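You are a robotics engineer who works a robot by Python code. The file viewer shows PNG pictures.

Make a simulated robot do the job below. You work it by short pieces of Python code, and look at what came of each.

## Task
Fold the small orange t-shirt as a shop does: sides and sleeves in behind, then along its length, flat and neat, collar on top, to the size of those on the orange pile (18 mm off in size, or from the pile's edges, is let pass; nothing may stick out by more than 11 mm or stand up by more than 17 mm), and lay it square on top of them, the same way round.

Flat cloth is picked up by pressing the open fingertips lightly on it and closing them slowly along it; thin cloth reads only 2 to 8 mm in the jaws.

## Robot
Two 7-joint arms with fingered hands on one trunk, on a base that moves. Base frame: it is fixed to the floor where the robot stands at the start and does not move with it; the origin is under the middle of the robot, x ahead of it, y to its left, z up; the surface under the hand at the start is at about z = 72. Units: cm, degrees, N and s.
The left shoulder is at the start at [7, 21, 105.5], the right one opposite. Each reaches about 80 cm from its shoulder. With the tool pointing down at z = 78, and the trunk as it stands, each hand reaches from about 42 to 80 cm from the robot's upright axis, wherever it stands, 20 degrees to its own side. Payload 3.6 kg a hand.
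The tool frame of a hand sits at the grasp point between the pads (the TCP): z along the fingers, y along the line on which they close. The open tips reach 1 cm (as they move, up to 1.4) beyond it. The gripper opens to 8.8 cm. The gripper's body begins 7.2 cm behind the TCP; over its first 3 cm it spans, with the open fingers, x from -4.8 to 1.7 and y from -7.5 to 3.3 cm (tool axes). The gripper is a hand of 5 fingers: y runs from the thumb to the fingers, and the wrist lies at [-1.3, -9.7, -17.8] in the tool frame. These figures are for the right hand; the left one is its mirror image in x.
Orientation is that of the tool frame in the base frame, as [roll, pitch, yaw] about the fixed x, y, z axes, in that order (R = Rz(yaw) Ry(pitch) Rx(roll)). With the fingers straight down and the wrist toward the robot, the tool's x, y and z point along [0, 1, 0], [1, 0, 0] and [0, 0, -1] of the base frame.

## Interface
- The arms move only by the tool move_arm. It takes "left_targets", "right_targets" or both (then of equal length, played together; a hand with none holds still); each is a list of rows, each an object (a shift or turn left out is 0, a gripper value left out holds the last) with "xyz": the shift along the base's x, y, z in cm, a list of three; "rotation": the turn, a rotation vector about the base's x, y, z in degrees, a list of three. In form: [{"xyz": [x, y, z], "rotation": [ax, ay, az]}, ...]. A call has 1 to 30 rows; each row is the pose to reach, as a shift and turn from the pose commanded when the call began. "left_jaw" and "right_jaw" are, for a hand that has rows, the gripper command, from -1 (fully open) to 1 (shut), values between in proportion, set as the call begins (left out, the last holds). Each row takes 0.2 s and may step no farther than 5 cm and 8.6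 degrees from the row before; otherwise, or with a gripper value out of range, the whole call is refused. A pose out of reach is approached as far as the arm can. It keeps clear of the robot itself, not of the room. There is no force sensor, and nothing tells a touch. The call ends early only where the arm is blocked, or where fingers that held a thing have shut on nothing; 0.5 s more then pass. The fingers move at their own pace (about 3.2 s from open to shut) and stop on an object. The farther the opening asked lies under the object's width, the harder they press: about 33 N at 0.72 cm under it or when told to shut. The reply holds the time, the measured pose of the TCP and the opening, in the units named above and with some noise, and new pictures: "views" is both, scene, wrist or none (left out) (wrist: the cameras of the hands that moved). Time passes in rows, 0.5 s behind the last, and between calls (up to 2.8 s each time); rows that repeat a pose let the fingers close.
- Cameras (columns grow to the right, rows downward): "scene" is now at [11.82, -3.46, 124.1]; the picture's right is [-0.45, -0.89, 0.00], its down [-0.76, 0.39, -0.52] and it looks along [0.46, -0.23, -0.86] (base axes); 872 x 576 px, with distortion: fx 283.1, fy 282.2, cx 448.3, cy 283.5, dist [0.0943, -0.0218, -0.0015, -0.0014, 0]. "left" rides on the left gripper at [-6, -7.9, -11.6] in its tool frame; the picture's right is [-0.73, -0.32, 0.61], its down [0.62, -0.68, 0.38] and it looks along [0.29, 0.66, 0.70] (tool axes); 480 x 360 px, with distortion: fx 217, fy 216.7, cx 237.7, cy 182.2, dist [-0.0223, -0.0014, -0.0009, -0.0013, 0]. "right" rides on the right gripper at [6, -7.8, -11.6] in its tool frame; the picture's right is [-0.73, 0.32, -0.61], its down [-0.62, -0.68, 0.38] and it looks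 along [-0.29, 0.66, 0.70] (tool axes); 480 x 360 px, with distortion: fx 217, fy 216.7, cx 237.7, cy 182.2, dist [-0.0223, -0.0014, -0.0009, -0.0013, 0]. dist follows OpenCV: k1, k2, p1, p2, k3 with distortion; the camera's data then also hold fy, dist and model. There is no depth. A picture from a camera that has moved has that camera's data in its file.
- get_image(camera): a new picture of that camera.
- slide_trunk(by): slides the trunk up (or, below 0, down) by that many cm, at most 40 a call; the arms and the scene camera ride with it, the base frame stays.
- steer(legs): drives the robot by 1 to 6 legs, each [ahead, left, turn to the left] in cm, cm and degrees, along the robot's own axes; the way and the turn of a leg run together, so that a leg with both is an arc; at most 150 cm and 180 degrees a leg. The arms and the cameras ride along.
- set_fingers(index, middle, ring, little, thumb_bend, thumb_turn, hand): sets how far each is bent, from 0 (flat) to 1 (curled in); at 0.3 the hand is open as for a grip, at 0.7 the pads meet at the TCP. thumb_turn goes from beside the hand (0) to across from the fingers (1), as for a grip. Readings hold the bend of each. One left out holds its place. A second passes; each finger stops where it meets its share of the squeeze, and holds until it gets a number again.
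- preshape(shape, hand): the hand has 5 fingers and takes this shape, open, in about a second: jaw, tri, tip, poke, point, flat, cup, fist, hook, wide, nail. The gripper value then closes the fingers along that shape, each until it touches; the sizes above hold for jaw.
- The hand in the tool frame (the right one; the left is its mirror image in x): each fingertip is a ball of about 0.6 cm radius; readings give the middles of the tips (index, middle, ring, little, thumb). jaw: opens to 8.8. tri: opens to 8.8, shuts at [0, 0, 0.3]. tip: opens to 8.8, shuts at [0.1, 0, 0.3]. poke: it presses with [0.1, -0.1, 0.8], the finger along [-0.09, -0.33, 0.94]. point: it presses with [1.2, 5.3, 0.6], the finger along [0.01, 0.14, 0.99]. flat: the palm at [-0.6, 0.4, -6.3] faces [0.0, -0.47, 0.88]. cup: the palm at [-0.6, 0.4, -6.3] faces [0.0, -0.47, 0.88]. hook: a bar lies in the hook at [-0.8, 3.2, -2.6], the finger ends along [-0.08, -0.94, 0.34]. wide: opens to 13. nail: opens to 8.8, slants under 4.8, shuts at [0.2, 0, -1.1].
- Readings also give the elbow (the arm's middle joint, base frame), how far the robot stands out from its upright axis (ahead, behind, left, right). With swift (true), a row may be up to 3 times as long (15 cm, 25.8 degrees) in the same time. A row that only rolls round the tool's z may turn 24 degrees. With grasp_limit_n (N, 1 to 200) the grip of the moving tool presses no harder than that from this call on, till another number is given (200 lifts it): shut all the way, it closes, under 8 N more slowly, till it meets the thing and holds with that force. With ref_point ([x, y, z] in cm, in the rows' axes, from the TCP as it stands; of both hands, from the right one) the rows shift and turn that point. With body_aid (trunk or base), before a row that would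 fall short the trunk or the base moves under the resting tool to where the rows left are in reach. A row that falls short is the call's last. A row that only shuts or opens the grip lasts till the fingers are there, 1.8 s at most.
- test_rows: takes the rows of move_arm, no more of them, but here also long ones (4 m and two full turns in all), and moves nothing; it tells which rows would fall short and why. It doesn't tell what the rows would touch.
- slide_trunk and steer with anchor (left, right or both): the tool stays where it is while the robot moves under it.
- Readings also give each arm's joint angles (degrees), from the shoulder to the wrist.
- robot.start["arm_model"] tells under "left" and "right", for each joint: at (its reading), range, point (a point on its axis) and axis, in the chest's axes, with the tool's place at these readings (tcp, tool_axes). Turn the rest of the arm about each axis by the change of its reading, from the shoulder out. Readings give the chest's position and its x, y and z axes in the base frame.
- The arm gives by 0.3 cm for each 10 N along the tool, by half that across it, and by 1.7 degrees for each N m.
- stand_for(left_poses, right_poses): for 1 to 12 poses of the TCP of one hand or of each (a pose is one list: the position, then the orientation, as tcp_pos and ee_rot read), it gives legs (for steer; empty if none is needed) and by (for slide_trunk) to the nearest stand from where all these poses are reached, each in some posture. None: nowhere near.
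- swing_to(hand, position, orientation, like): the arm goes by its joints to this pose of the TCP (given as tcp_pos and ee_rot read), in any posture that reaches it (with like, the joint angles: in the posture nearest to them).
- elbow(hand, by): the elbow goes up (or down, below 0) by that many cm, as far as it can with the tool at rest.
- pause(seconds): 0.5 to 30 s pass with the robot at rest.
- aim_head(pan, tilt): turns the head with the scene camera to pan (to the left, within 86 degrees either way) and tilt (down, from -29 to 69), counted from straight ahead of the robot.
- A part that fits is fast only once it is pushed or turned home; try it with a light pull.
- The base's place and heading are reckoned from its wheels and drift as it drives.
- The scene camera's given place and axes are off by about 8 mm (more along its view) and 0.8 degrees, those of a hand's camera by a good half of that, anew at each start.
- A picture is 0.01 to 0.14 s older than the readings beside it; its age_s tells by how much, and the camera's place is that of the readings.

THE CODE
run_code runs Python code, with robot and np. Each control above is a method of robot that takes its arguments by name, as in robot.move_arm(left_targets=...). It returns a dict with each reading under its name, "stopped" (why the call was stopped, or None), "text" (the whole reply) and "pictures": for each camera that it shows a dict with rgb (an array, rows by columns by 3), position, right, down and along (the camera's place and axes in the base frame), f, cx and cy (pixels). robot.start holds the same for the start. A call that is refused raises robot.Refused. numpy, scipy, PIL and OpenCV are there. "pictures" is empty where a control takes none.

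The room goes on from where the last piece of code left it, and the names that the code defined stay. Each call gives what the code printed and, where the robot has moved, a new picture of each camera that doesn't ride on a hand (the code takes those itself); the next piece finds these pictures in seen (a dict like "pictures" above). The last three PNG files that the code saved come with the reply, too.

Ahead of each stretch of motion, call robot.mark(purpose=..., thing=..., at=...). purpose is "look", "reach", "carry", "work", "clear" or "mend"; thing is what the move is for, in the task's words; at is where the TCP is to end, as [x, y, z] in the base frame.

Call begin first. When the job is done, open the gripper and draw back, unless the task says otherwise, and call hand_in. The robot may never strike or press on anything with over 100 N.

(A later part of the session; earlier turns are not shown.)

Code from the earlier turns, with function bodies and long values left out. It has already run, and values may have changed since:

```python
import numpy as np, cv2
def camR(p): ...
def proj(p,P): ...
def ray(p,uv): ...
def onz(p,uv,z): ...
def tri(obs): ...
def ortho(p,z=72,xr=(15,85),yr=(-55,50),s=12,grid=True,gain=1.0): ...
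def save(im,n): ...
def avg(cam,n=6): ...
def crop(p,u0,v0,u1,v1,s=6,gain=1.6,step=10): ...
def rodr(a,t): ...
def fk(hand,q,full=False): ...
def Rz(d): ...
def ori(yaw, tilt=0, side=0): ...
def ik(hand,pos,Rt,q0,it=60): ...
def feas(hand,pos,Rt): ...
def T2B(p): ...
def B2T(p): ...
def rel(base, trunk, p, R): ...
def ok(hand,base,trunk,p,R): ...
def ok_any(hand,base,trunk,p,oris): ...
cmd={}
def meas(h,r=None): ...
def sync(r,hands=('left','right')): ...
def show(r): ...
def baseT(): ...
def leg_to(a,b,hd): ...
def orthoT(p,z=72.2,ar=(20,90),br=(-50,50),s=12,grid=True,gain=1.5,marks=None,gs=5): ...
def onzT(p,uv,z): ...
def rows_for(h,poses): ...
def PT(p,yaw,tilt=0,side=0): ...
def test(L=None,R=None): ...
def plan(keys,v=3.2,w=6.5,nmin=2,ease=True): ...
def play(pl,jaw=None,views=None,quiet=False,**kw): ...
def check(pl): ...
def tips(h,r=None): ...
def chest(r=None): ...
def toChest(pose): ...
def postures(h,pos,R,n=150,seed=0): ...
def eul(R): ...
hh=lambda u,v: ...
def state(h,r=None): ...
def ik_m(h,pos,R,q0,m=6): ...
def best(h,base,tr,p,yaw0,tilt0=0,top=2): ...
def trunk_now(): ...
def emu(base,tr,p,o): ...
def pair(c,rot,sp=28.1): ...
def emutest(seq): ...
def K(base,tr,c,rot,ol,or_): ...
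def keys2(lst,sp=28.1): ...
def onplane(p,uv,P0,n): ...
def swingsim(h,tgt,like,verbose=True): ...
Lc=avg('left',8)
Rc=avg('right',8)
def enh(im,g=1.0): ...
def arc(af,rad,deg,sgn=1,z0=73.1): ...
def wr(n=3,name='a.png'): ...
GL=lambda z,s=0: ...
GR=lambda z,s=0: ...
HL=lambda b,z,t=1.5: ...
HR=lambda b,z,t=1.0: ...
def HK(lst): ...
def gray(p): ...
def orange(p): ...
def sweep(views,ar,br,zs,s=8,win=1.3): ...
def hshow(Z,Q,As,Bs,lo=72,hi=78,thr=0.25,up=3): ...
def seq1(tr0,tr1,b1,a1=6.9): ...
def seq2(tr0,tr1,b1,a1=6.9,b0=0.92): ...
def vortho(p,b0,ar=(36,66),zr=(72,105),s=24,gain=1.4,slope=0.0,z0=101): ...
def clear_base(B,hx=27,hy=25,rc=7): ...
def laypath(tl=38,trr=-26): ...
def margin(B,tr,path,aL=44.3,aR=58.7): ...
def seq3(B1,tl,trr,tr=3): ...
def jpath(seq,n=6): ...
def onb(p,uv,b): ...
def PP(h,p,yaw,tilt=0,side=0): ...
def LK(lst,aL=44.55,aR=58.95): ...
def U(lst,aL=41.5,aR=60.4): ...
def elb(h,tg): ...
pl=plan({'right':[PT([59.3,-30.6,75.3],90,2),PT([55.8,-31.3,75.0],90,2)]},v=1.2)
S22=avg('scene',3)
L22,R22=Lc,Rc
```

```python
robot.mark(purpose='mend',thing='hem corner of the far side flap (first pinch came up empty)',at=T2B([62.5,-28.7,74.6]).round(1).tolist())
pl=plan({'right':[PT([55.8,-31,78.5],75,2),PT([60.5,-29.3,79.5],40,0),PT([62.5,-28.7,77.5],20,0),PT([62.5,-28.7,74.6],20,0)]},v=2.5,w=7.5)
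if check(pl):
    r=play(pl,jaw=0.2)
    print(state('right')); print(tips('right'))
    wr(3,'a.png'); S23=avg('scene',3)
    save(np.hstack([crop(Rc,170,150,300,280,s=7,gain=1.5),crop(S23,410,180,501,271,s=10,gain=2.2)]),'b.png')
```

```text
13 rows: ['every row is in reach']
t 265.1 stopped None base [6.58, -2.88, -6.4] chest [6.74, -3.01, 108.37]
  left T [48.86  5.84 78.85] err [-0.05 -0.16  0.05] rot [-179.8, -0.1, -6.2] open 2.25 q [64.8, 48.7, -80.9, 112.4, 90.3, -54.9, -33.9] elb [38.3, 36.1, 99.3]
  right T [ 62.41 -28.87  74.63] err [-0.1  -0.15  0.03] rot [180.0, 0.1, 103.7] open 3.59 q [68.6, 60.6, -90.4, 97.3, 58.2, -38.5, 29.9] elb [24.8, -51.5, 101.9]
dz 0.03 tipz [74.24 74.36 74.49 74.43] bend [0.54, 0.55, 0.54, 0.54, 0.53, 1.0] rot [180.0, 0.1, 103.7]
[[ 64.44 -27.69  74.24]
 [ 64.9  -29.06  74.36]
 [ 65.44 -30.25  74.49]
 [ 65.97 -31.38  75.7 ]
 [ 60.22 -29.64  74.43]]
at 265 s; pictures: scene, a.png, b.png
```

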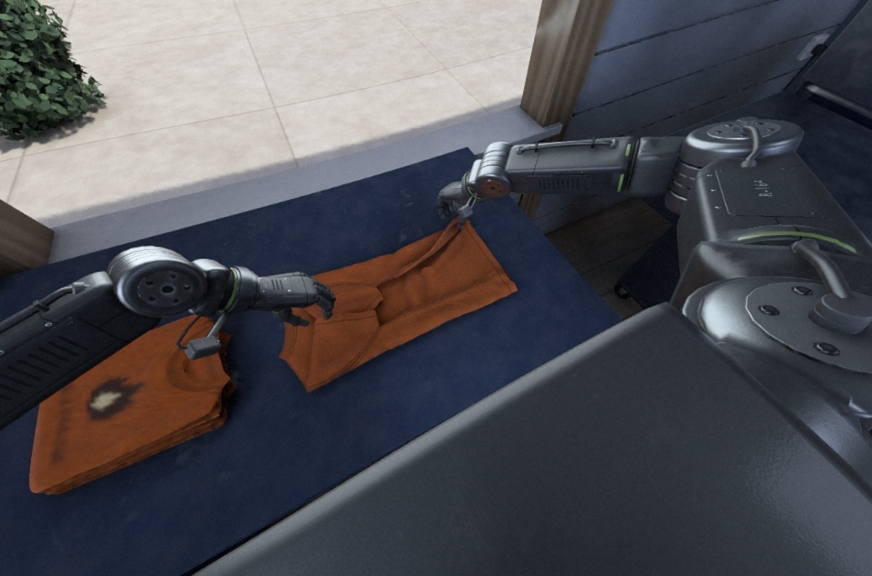

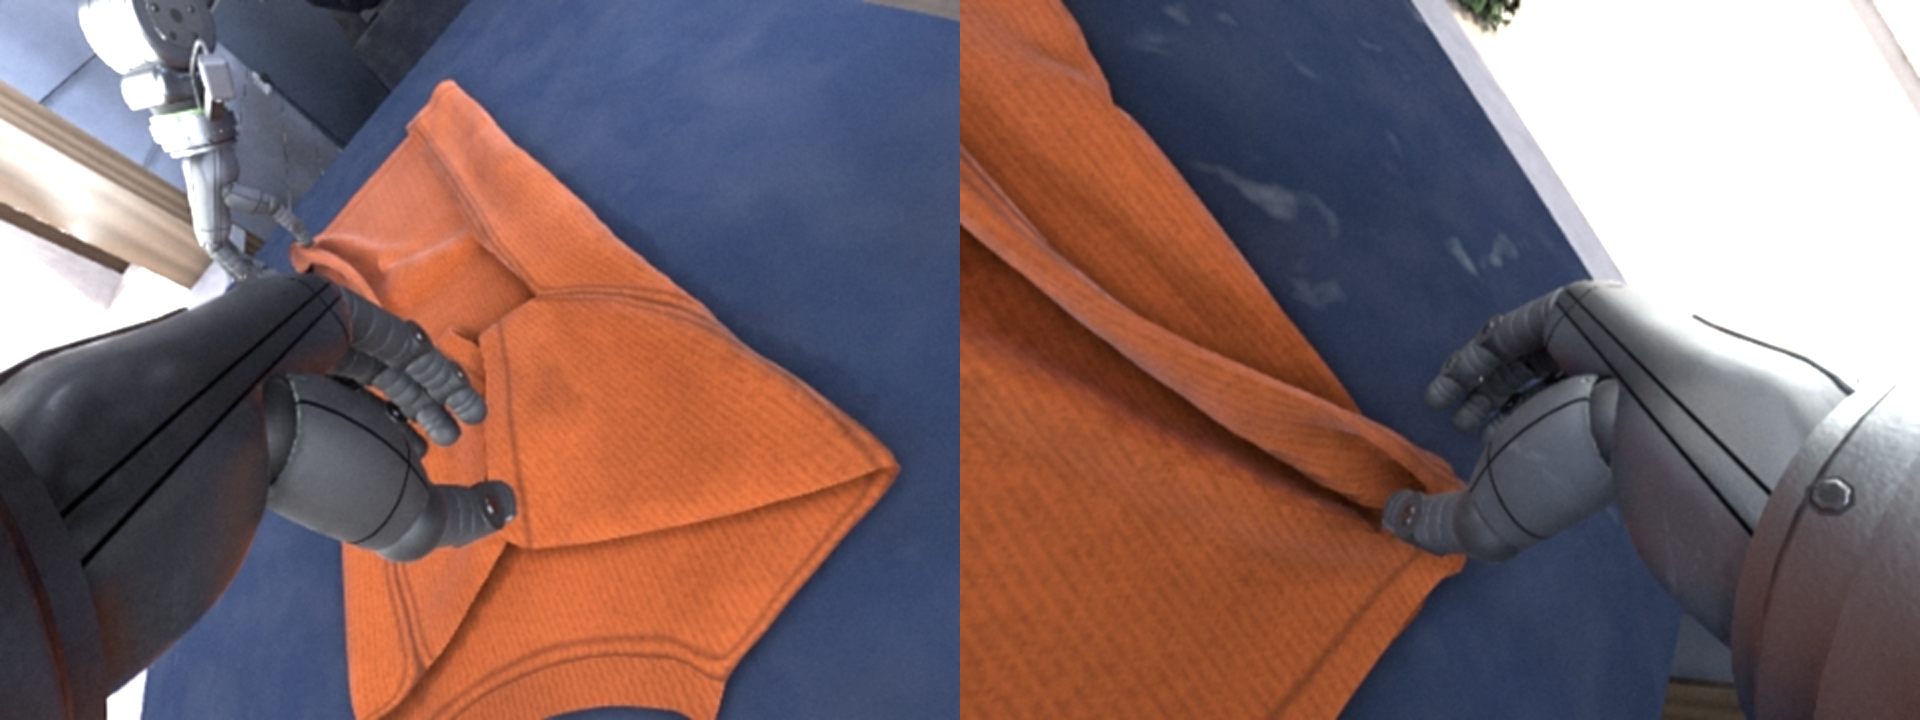

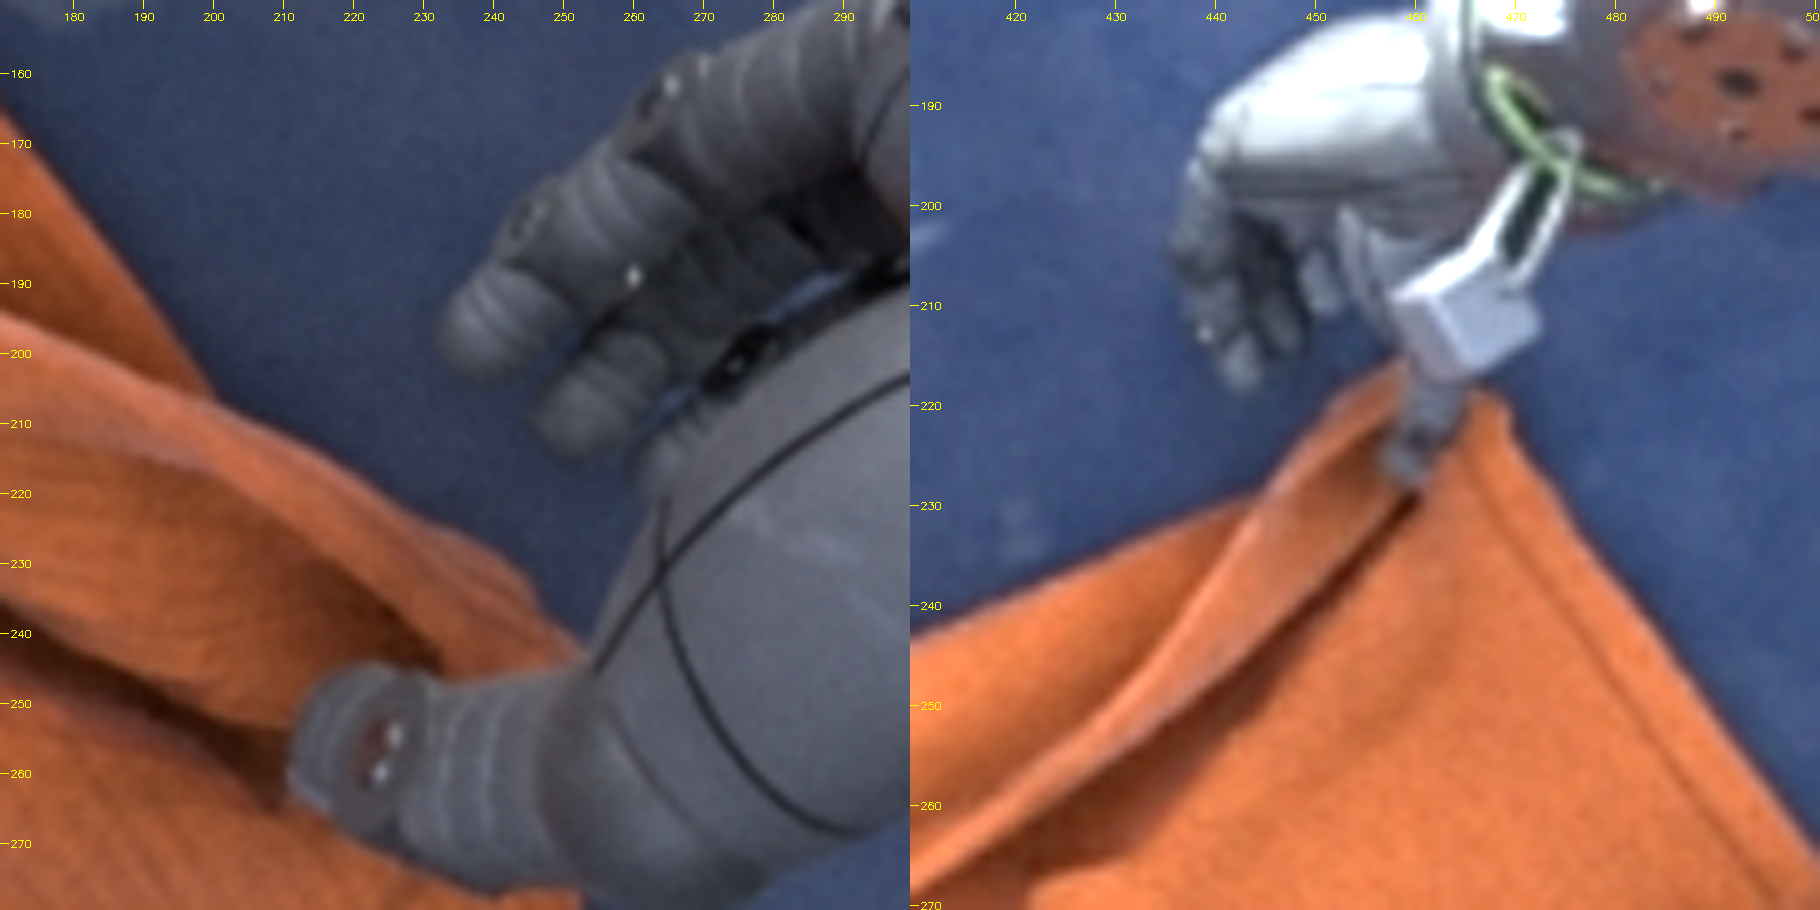

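```python
pl={'right':[PT([62.5-1.1*min(1,(i+1)/5),-28.7-0.4*min(1,(i+1)/5),74.35],20,0) for i in range(7)]}
r=play(pl,jaw=1,grasp_limit_n=8,quiet=True)
print(state('right'),r['right_opening'])
robot.mark(purpose='work',thing='far side flap of the t-shirt, folded in',at=T2B([55.8,-29.6,74.8]).round(1).tolist())
pl=plan({'right':[PT([59.5,-29.4,75.3],14,10),PT([56.0,-29.8,74.8],6,24)]},v=1.2,w=5)
if check(pl):
    r=play(pl)
    wr(3,'a.png'); S24=avg('scene',3)
    save(orthoT(S24,z=73,ar=(32,70),br=(-38,26),s=24,gain=1.8),'b.png')
```

```text
dz 0.06 tipz [74.07 74.   74.47 73.95] bend [0.7, 0.71, 0.72, 0.72, 0.7, 1.0] rot [180.0, 0.1, 103.7] 0.0
8 rows: ['every row is in reach']
t 269.8 stopped None base [6.58, -2.88, -6.4] chest [6.69, -3.02, 108.37]
  left T [48.87  5.83 78.85] err [-0.05 -0.17  0.05] rot [-179.8, -0.1, -6.2] open 2.25 q [64.8, 48.6, -80.9, 112.3, 90.3, -54.9, -33.9] elb [38.3, 36.0, 99.3]
  right T [ 55.9  -30.03  74.82] err [-0.12 -0.21  0.02] rot [155.9, 0.1, 89.9] open 0.0 q [37.7, 73.7, -75.1, 120.1, -13.4, -40.8, 92.3] elb [15.6, -53.9, 99.9]
at 270 s; pictures: scene, a.png, b.png
```

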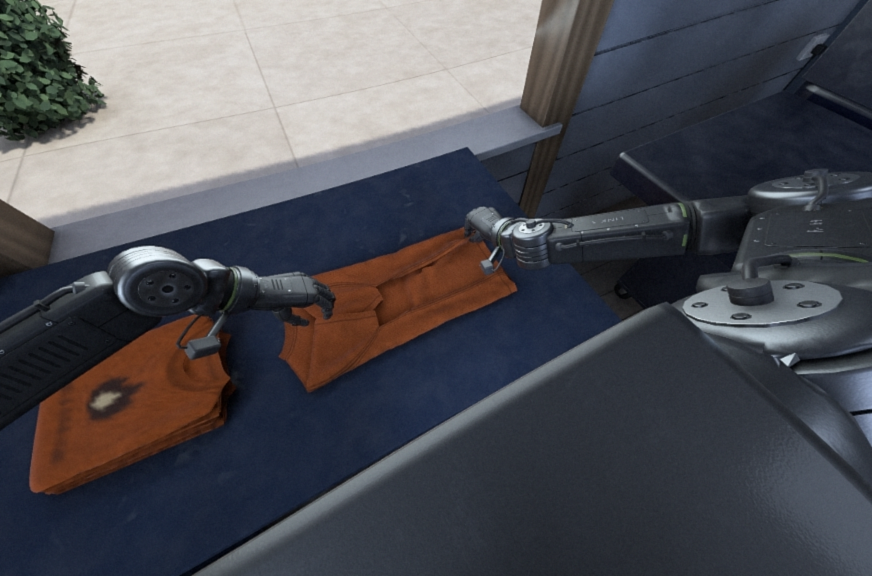

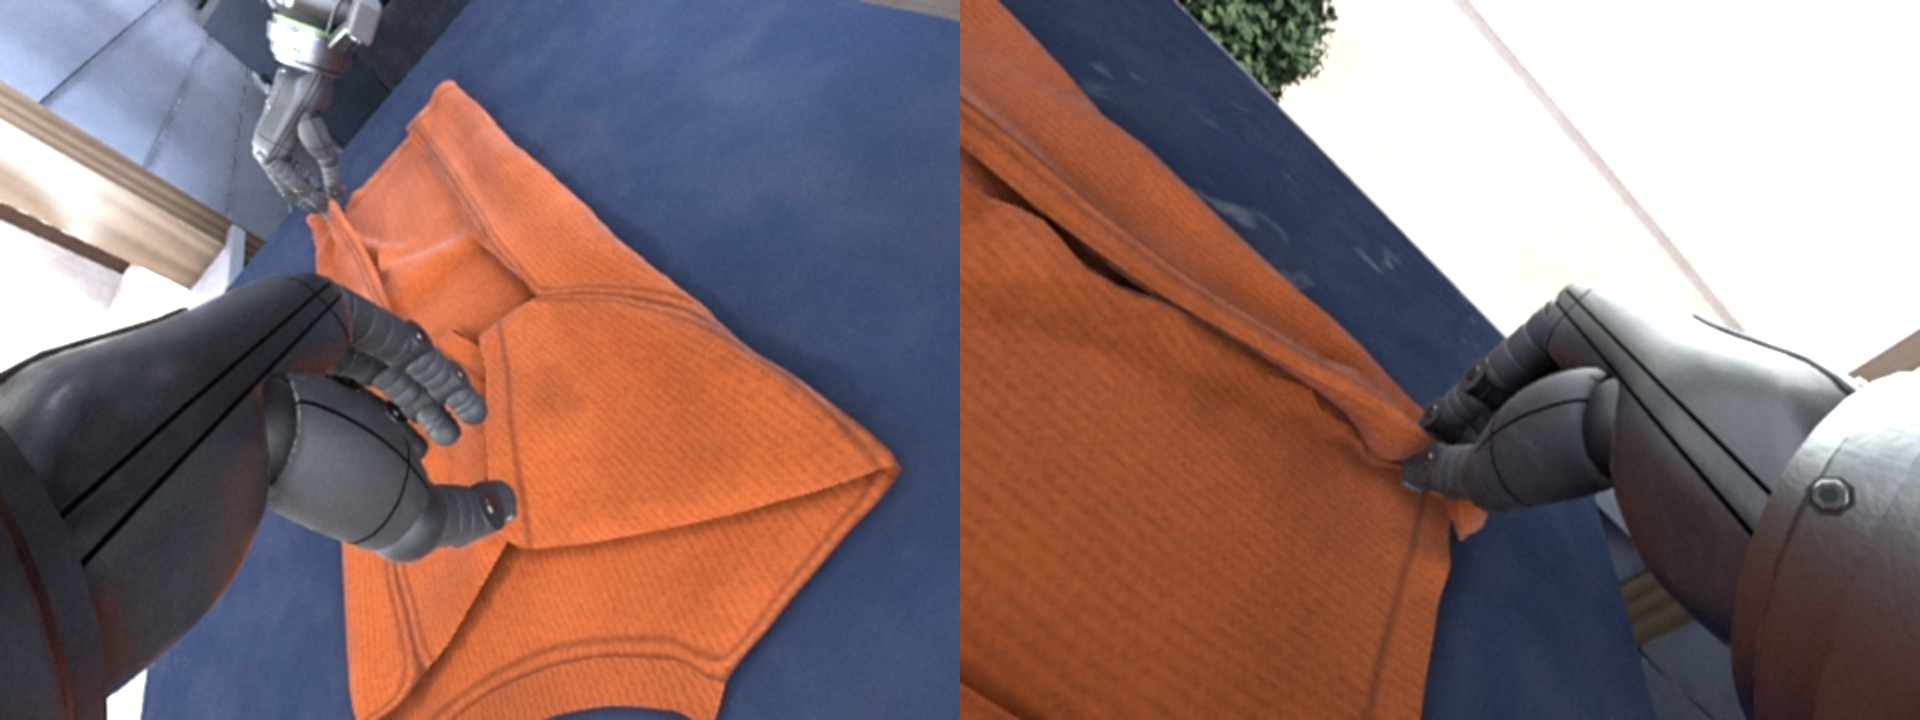

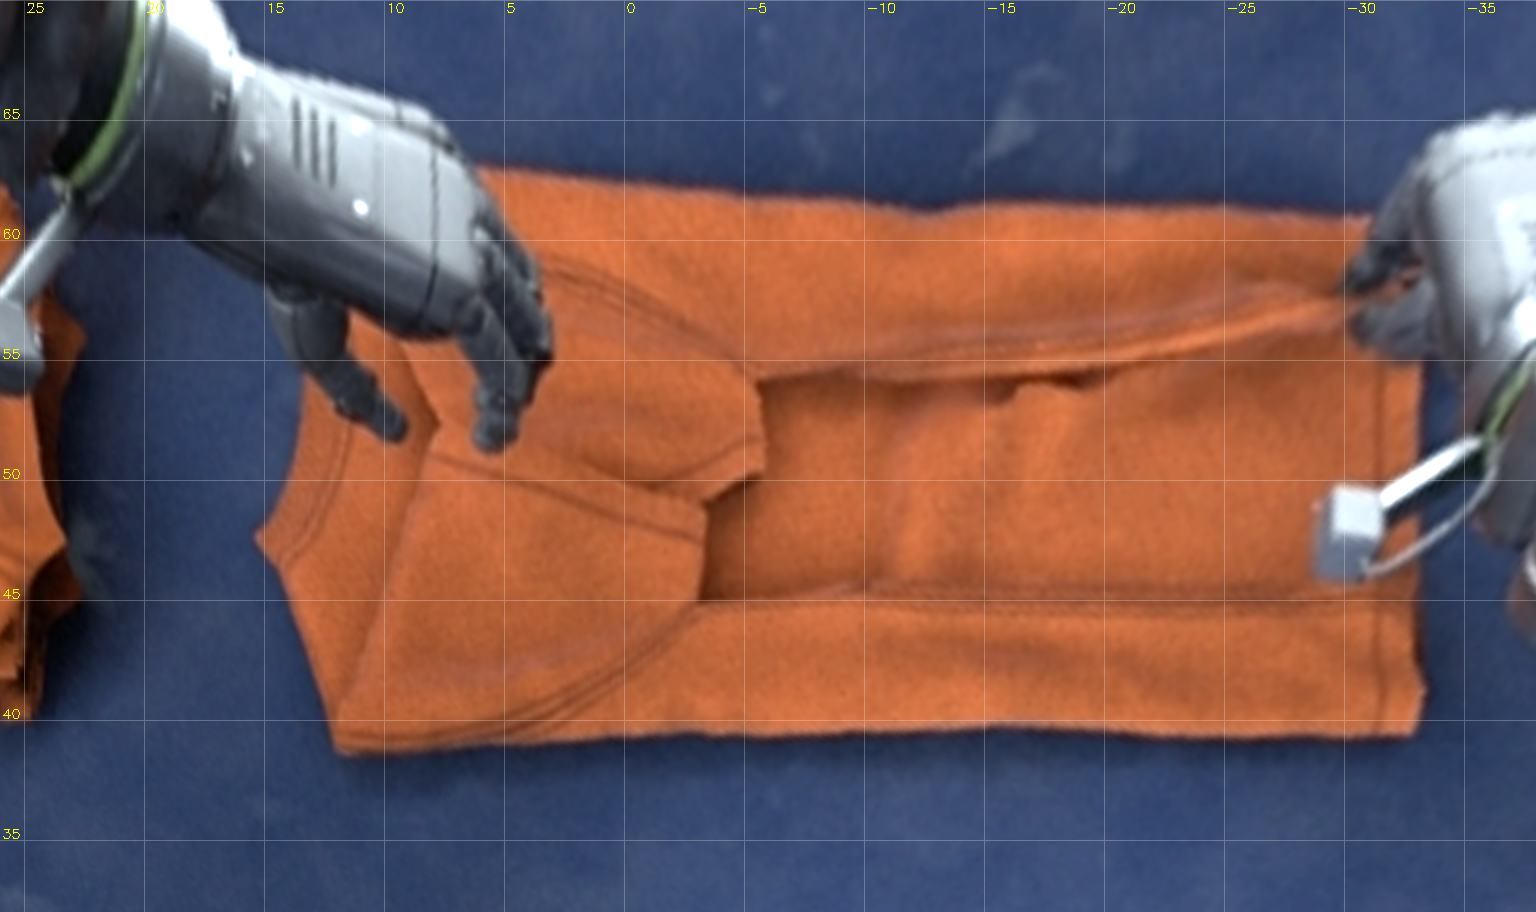

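```python
def refl(P,A,B):
    A,B,P=map(lambda x:np.array(x,float),(A,B,P)); d=(B-A)/np.linalg.norm(B-A); v=P-A; return A+2*(v@d)*d-v
F0=((39.2,11.6),(39.9,-12)); F1=((43.6,13.2),(42.0,-11))
for P in [(48.7,7.0),(52.3,7.7),(45.3,-3),(49.4,-3.5)]: print(P,refl(refl(P,*F0),*F1))
robot.mark(purpose='clear',thing='far side flap',at=T2B([51,-30,75]).round(1).tolist())
r=play({'right':[cmd['right']]*2},jaw=0.47,quiet=True)
robot.mark(purpose='reach',thing='near side flap and near sleeve',at=T2B([45.1,-30.2,73.3]).round(1).tolist())
pl=plan({'right':[PT([53.8,-29.8,74.9],6,8),PT([50.5,-30,75.6],7,0),PT([47.5,-30.2,77.3],8,0),PT([45.2,-30.2,77.0],8,0)],
         'left':[PT([48.8,6.5,78.5],-90,0),PT([48.7,7.2,78],-90,0),PT([48.6,7.8,77.5],-90,0),PT([48.5,8.0,77],-90,0)]},v=1.8,w=6)
if check(pl):
    r=play(pl)
    wr(3,'a.png'); S25=avg('scene',3)
    save(orthoT(S25,z=73,ar=(32,70),br=(-38,26),s=24,gain=1.8),'b.png')
    mk=[t[:2] for h in ['left','right'] for t in tips(h)[[0,1,2,4]]]
    save(np.hstack([orthoT(Lc,z=73.5,ar=(37,60),br=(-4,16),s=32,gain=1.2,marks=mk),orthoT(Rc,z=73.1,ar=(37,60),br=(-38,-18),s=32,gain=1.4,marks=mk)]),'c.png')
```

```text
(48.7, 7.0) [56.2   4.71]
(52.3, 7.7) [59.87  4.71]
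(45.3, -3) [50.96 -4.46]
(49.4, -3.5) [54.89 -5.73]
10 rows: ['every row is in reach']
t 273.3 stopped None base [6.58, -2.88, -6.4] chest [6.65, -3.01, 108.37]
  left T [48.43  7.84 77.04] err [-0.08 -0.15  0.04] rot [-179.8, -0.1, -6.2] open 2.25 q [62.2, 51.6, -81.1, 112.1, 90.9, -53.4, -38.2] elb [37.0, 37.3, 98.8]
  right T [ 45.17 -30.45  77.01] err [-0.05 -0.24  0.01] rot [179.9, 0.0, 91.6] open 2.47 q [47.8, 86.4, -79.5, 137.0, 28.6, -49.4, 65.4] elb [11.8, -55.3, 105.6]
at 273 s; pictures: scene, a.png, b.png, c.png
```

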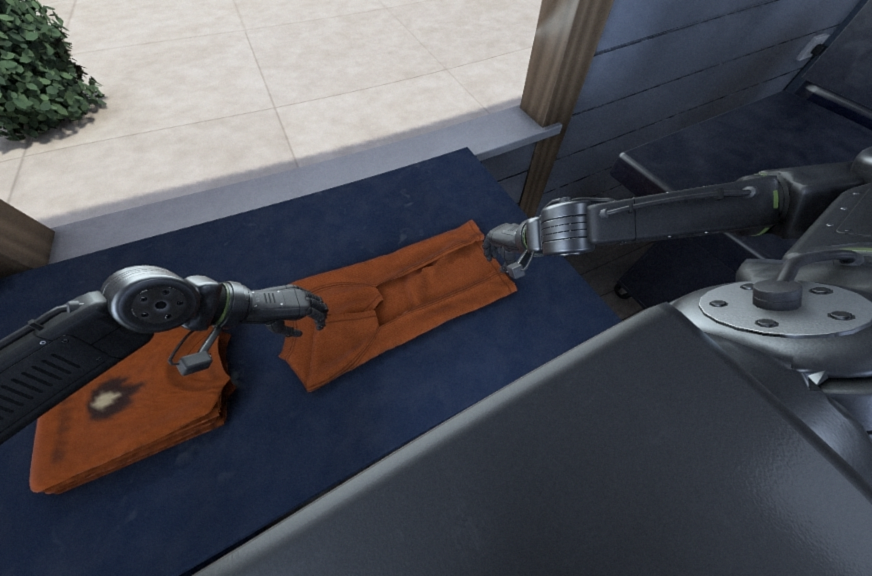

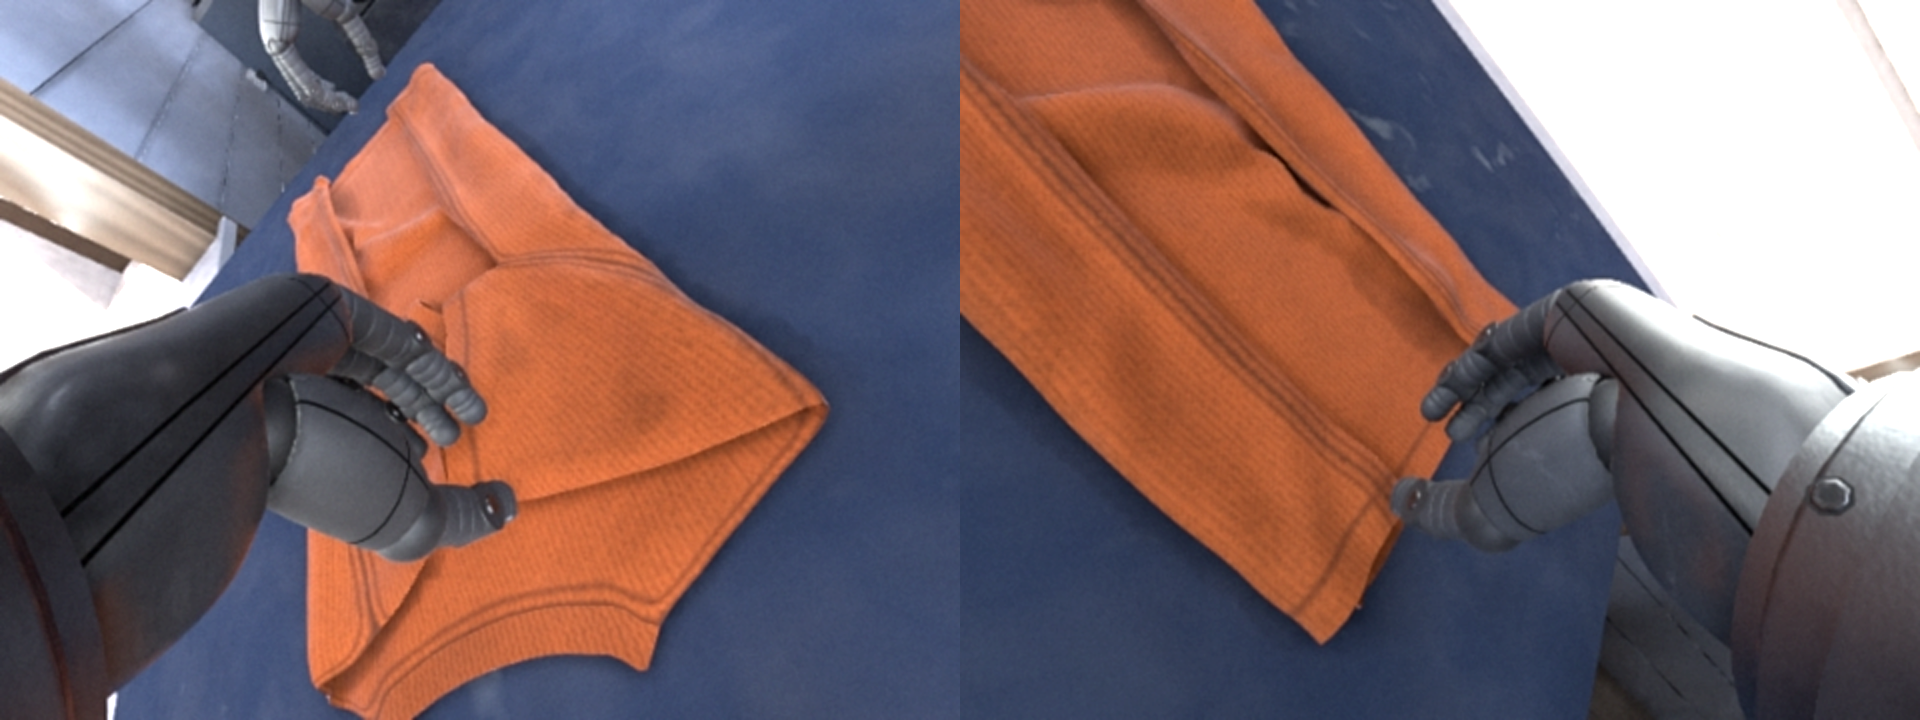

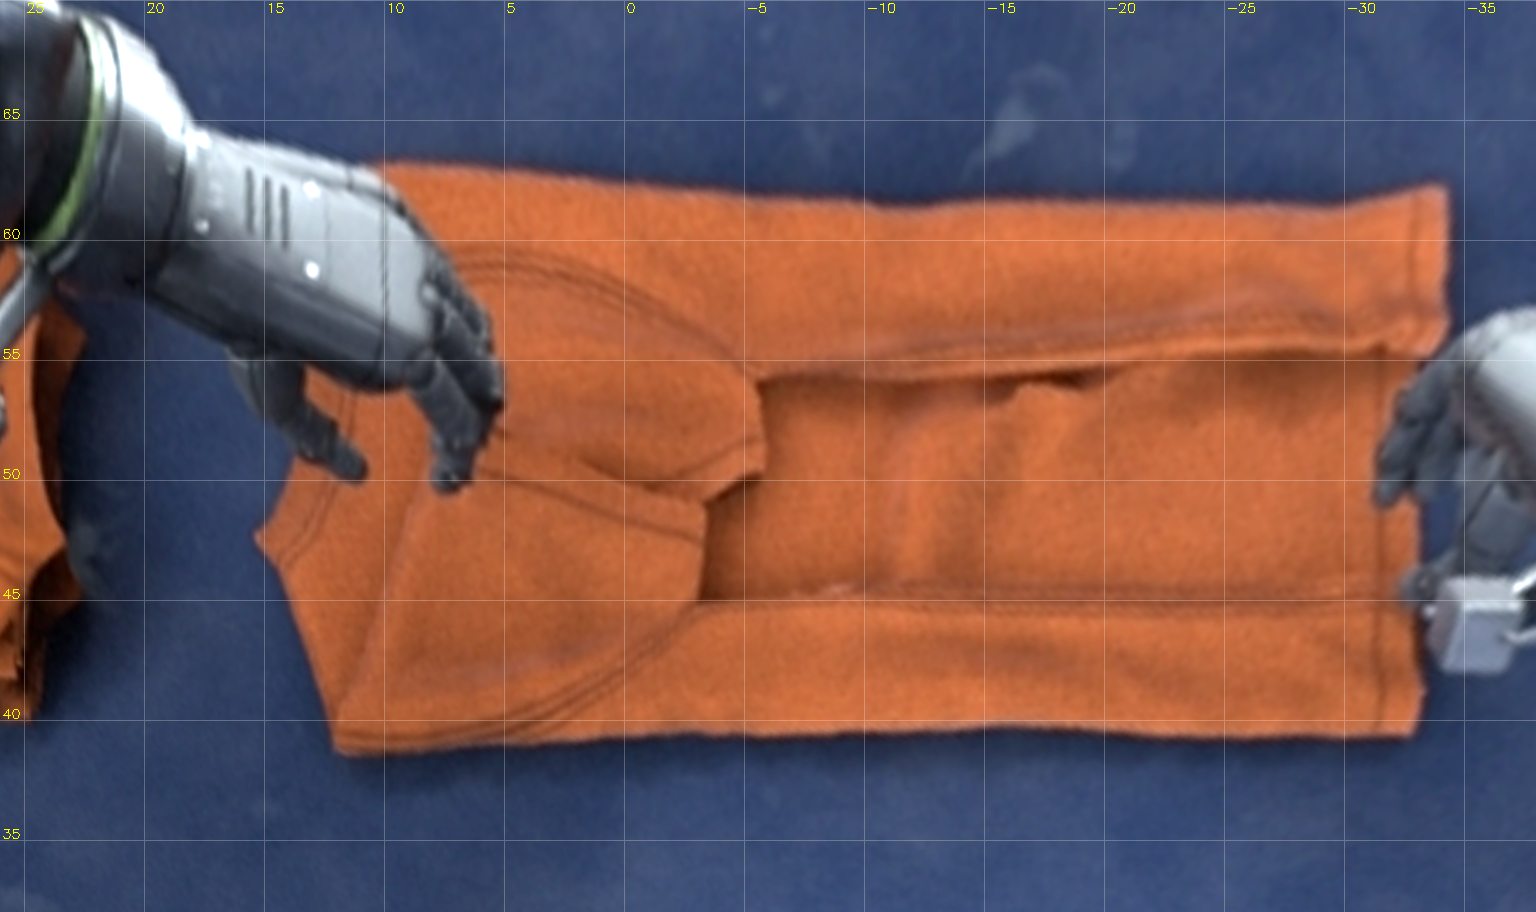

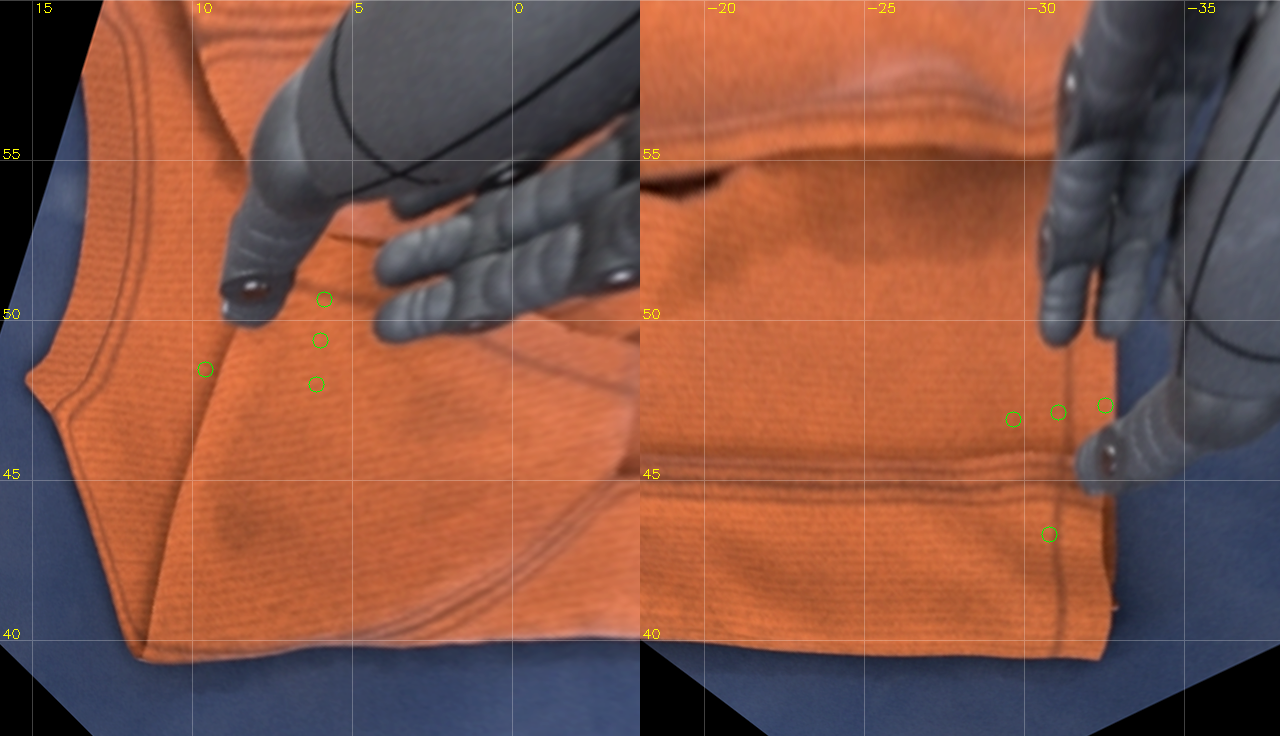

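```python
pl=plan({'left':[PT([48.5,8.4,75],-90,0),PT([48.5,8.4,73.4],-90,0)],'right':[PT([45.15,-30.1,75],8,0),PT([45.15,-30.1,73.25],8,0)]},v=1.3)
r=play(pl,quiet=True)
for h in ['left','right']: print(h,state(h))
n=7
pl={'left':[PT([48.5,8.4-1.0*min(1,(i+1)/3),73.4],-90,0) for i in range(n)],
    'right':[PT([45.15-1.0*min(1,(i+1)/3),-30.1-0.14*min(1,(i+1)/3),73.25],8,0) for i in range(n)]}
r=play(pl,jaw=1,grasp_limit_n=8,quiet=True)
for h in ['left','right']: print(h,state(h),r[h+'_opening'])
robot.mark(purpose='work',thing='near side and sleeve of the t-shirt, folded in further',at=T2B([56.2,4.7,75]).round(1).tolist())
pl=plan({'left':[PT([49.3,7.1,76.0],-90,0)],'right':[PT([44.6,-30.3,75.6],8,0)]},v=1.0)
r=play(pl)
wr(3,'a.png'); S26=avg('scene',3)
save(crop(S26,260,200,540,400,s=5,gain=2.0),'b.png')
```

```text
left dz 0.08 tipz [73.19 73.14 73.53 73.23] bend [0.6, 0.59, 0.59, 0.59, 0.6, 1.0] rot [-179.8, -0.1, -6.2]
right dz 0.06 tipz [73.02 73.01 73.31 73.2 ] bend [0.6, 0.6, 0.59, 0.59, 0.59, 1.0] rot [179.9, 0.0, 91.7]
left dz 0.03 tipz [73.01 73.01 73.41 73.09] bend [0.69, 0.72, 0.72, 0.72, 0.32, 1.0] rot [-179.8, -0.1, -6.2] 0.0
right dz 0.13 tipz [73.01 72.92 73.4  73.03] bend [0.69, 0.7, 0.72, 0.72, 0.7, 1.0] rot [-180.0, 0.0, 91.6] 0.0
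t 278.4 stopped None base [6.58, -2.88, -6.4] chest [6.67, -3.01, 108.37]
  left T [49.19  6.89 76.02] err [-0.13 -0.2   0.02] rot [-179.8, -0.1, -6.2] open 0.0 q [62.4, 49.0, -82.4, 109.3, 90.5, -52.4, -38.6] elb [37.7, 36.3, 98.4]
  right T [ 44.53 -30.55  75.59] err [-0.1  -0.24 -0.01] rot [179.9, 0.0, 91.7] open 0.0 q [44.8, 86.2, -79.9, 136.4, 24.5, -48.1, 67.7] elb [11.7, -55.2, 105.3]
at 279 s; pictures: scene, a.png, b.png
```

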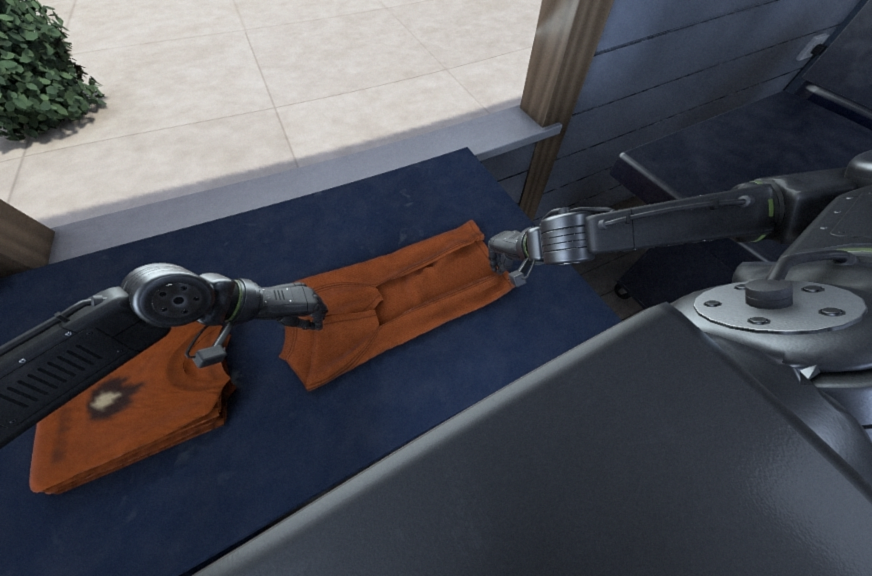

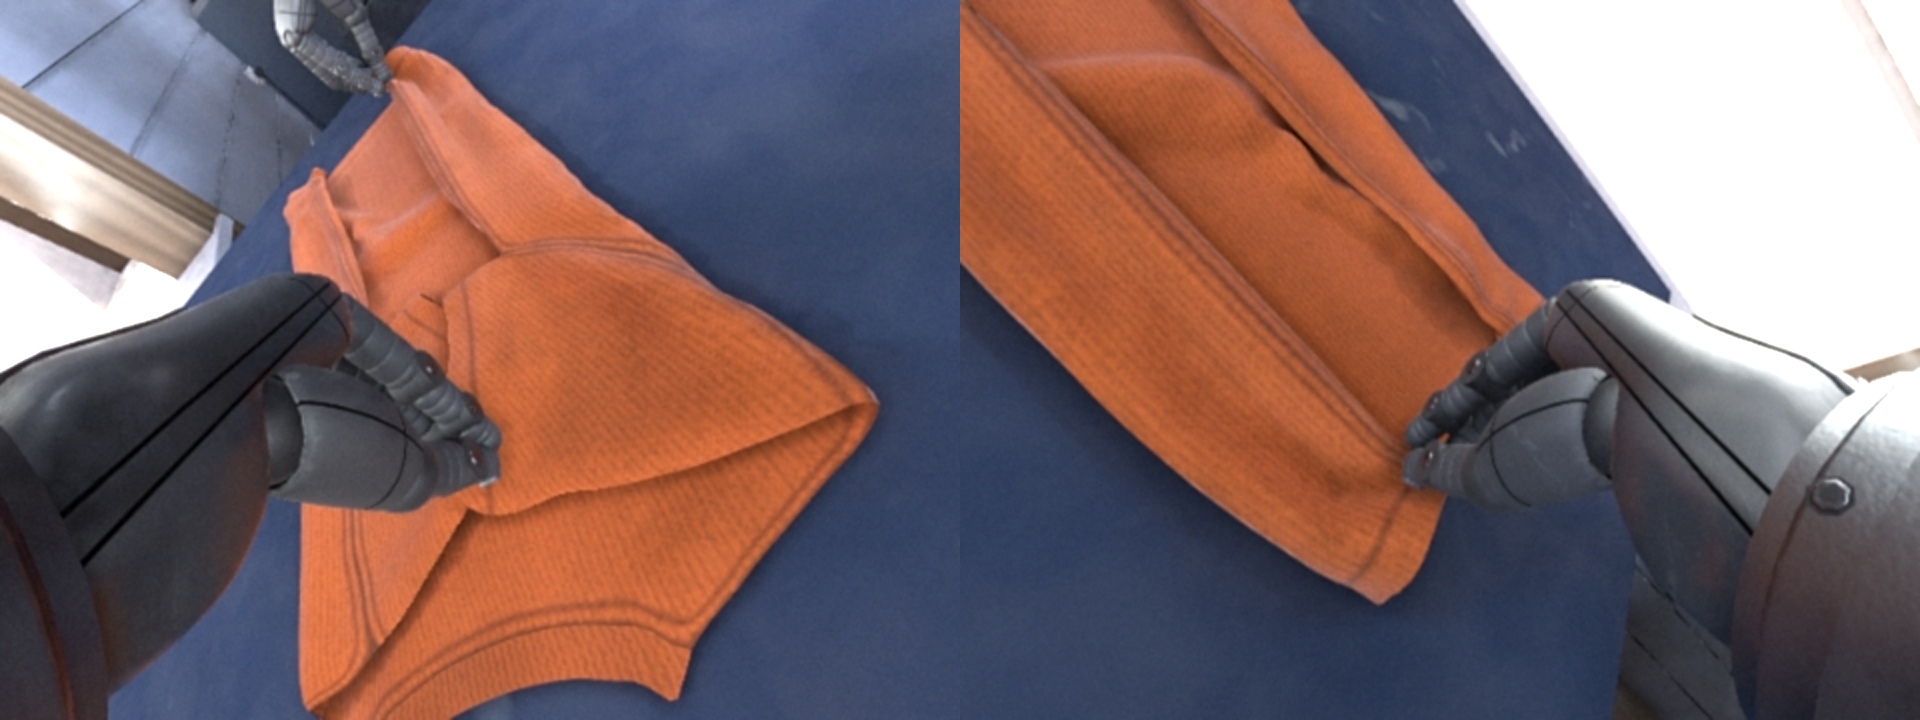

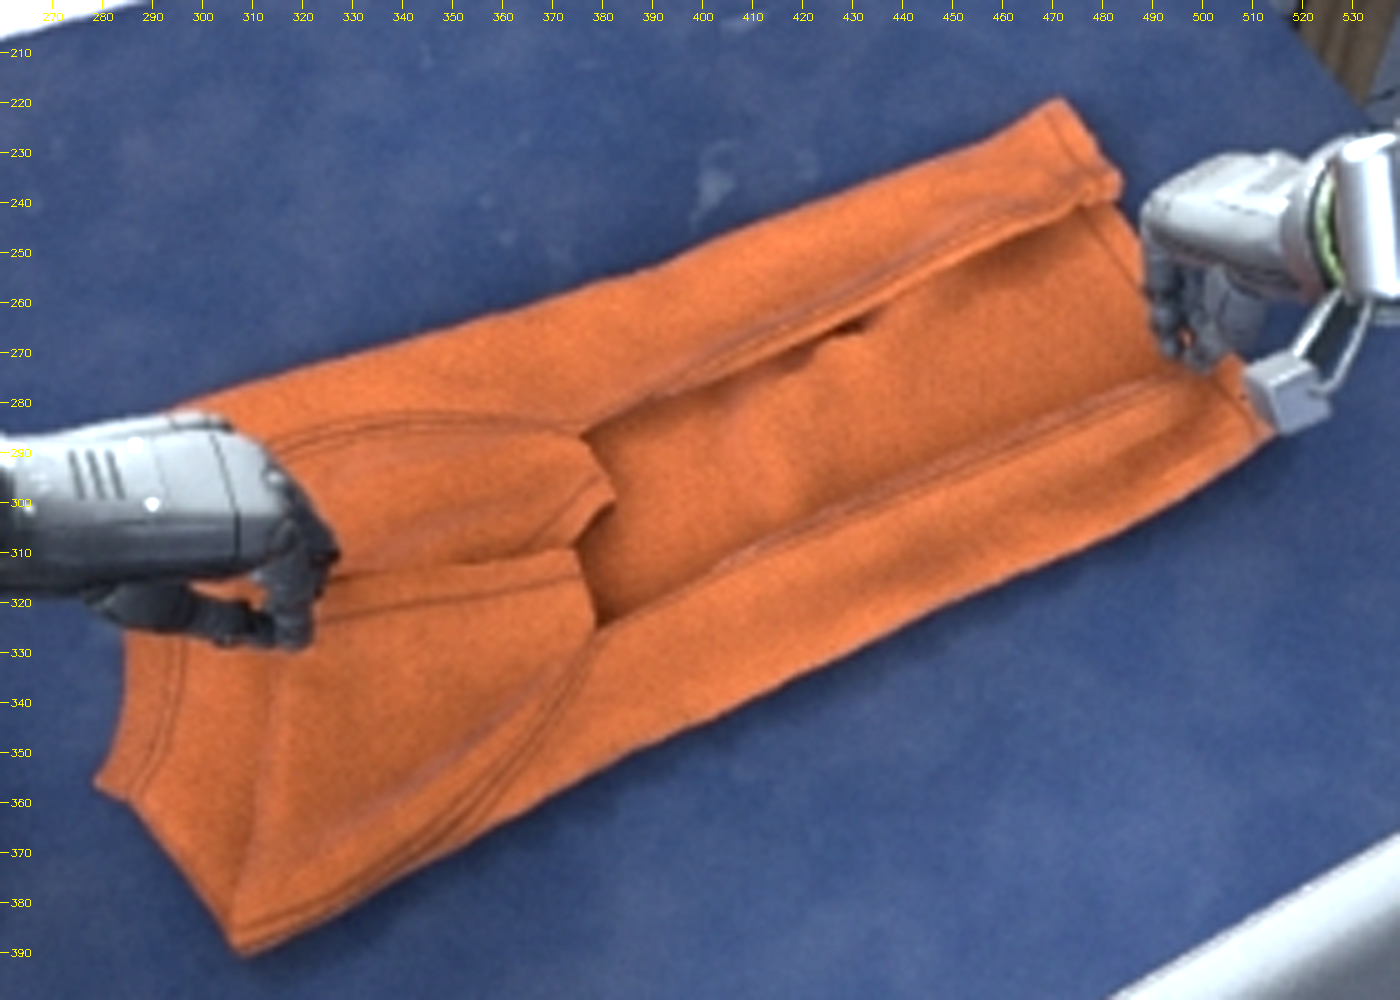

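```python
robot.mark(purpose='mend',thing='near sleeve (pinch came up empty)',at=T2B([48.6,6.2,73.1]).round(1).tolist())
pl=plan({'left':[PT([48.8,6.5,76],-90,1),PT([48.6,6.3,74.8],-90,2),PT([48.6,6.3,73.1],-90,2)]},v=0.8)
r=play(pl,jaw=0.35,quiet=True); print(state('left'),r['left_opening'])
r=play({'left':[cmd['left']]*7},jaw=1,grasp_limit_n=8,quiet=True); print(state('left'),r['left_opening'])
robot.mark(purpose='work',thing='near side and sleeve of the t-shirt, folded in further',at=T2B([56.2,4.0,75]).round(1).tolist())
r=play(plan({'left':[PT([49.4,6.0,76.2],-90,2)]},v=1.0))
wr(3,'a.png'); S27=avg('scene',3)
save(crop(S27,260,200,540,400,s=5,gain=2.0),'b.png')
```

```text
dz 0.33 tipz [73.22 73.18 73.6  73.13] bend [0.58, 0.58, 0.57, 0.57, 0.58, 1.0] rot [177.9, -0.3, -6.3] 2.76
dz 0.35 tipz [73.12 73.11 73.4  73.01] bend [0.67, 0.7, 0.72, 0.72, 0.32, 1.0] rot [178.1, -0.3, -6.2] 0.0
t 286.1 stopped None base [6.58, -2.88, -6.4] chest [6.66, -3.02, 108.37]
  left T [49.31  5.78 76.22] err [-0.11 -0.21  0.02] rot [178.2, -0.1, -6.2] open 0.0 q [61.2, 48.0, -81.1, 108.8, 90.9, -51.5, -38.9] elb [37.8, 35.8, 97.9]
  right T [ 44.52 -30.54  75.61] err [-0.11 -0.23  0.01] rot [179.9, 0.0, 91.6] open 0.0 q [44.9, 86.2, -79.9, 136.4, 24.5, -48.2, 67.7] elb [11.7, -55.2, 105.3]
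at 286 s; pictures: scene, a.png, b.png
```

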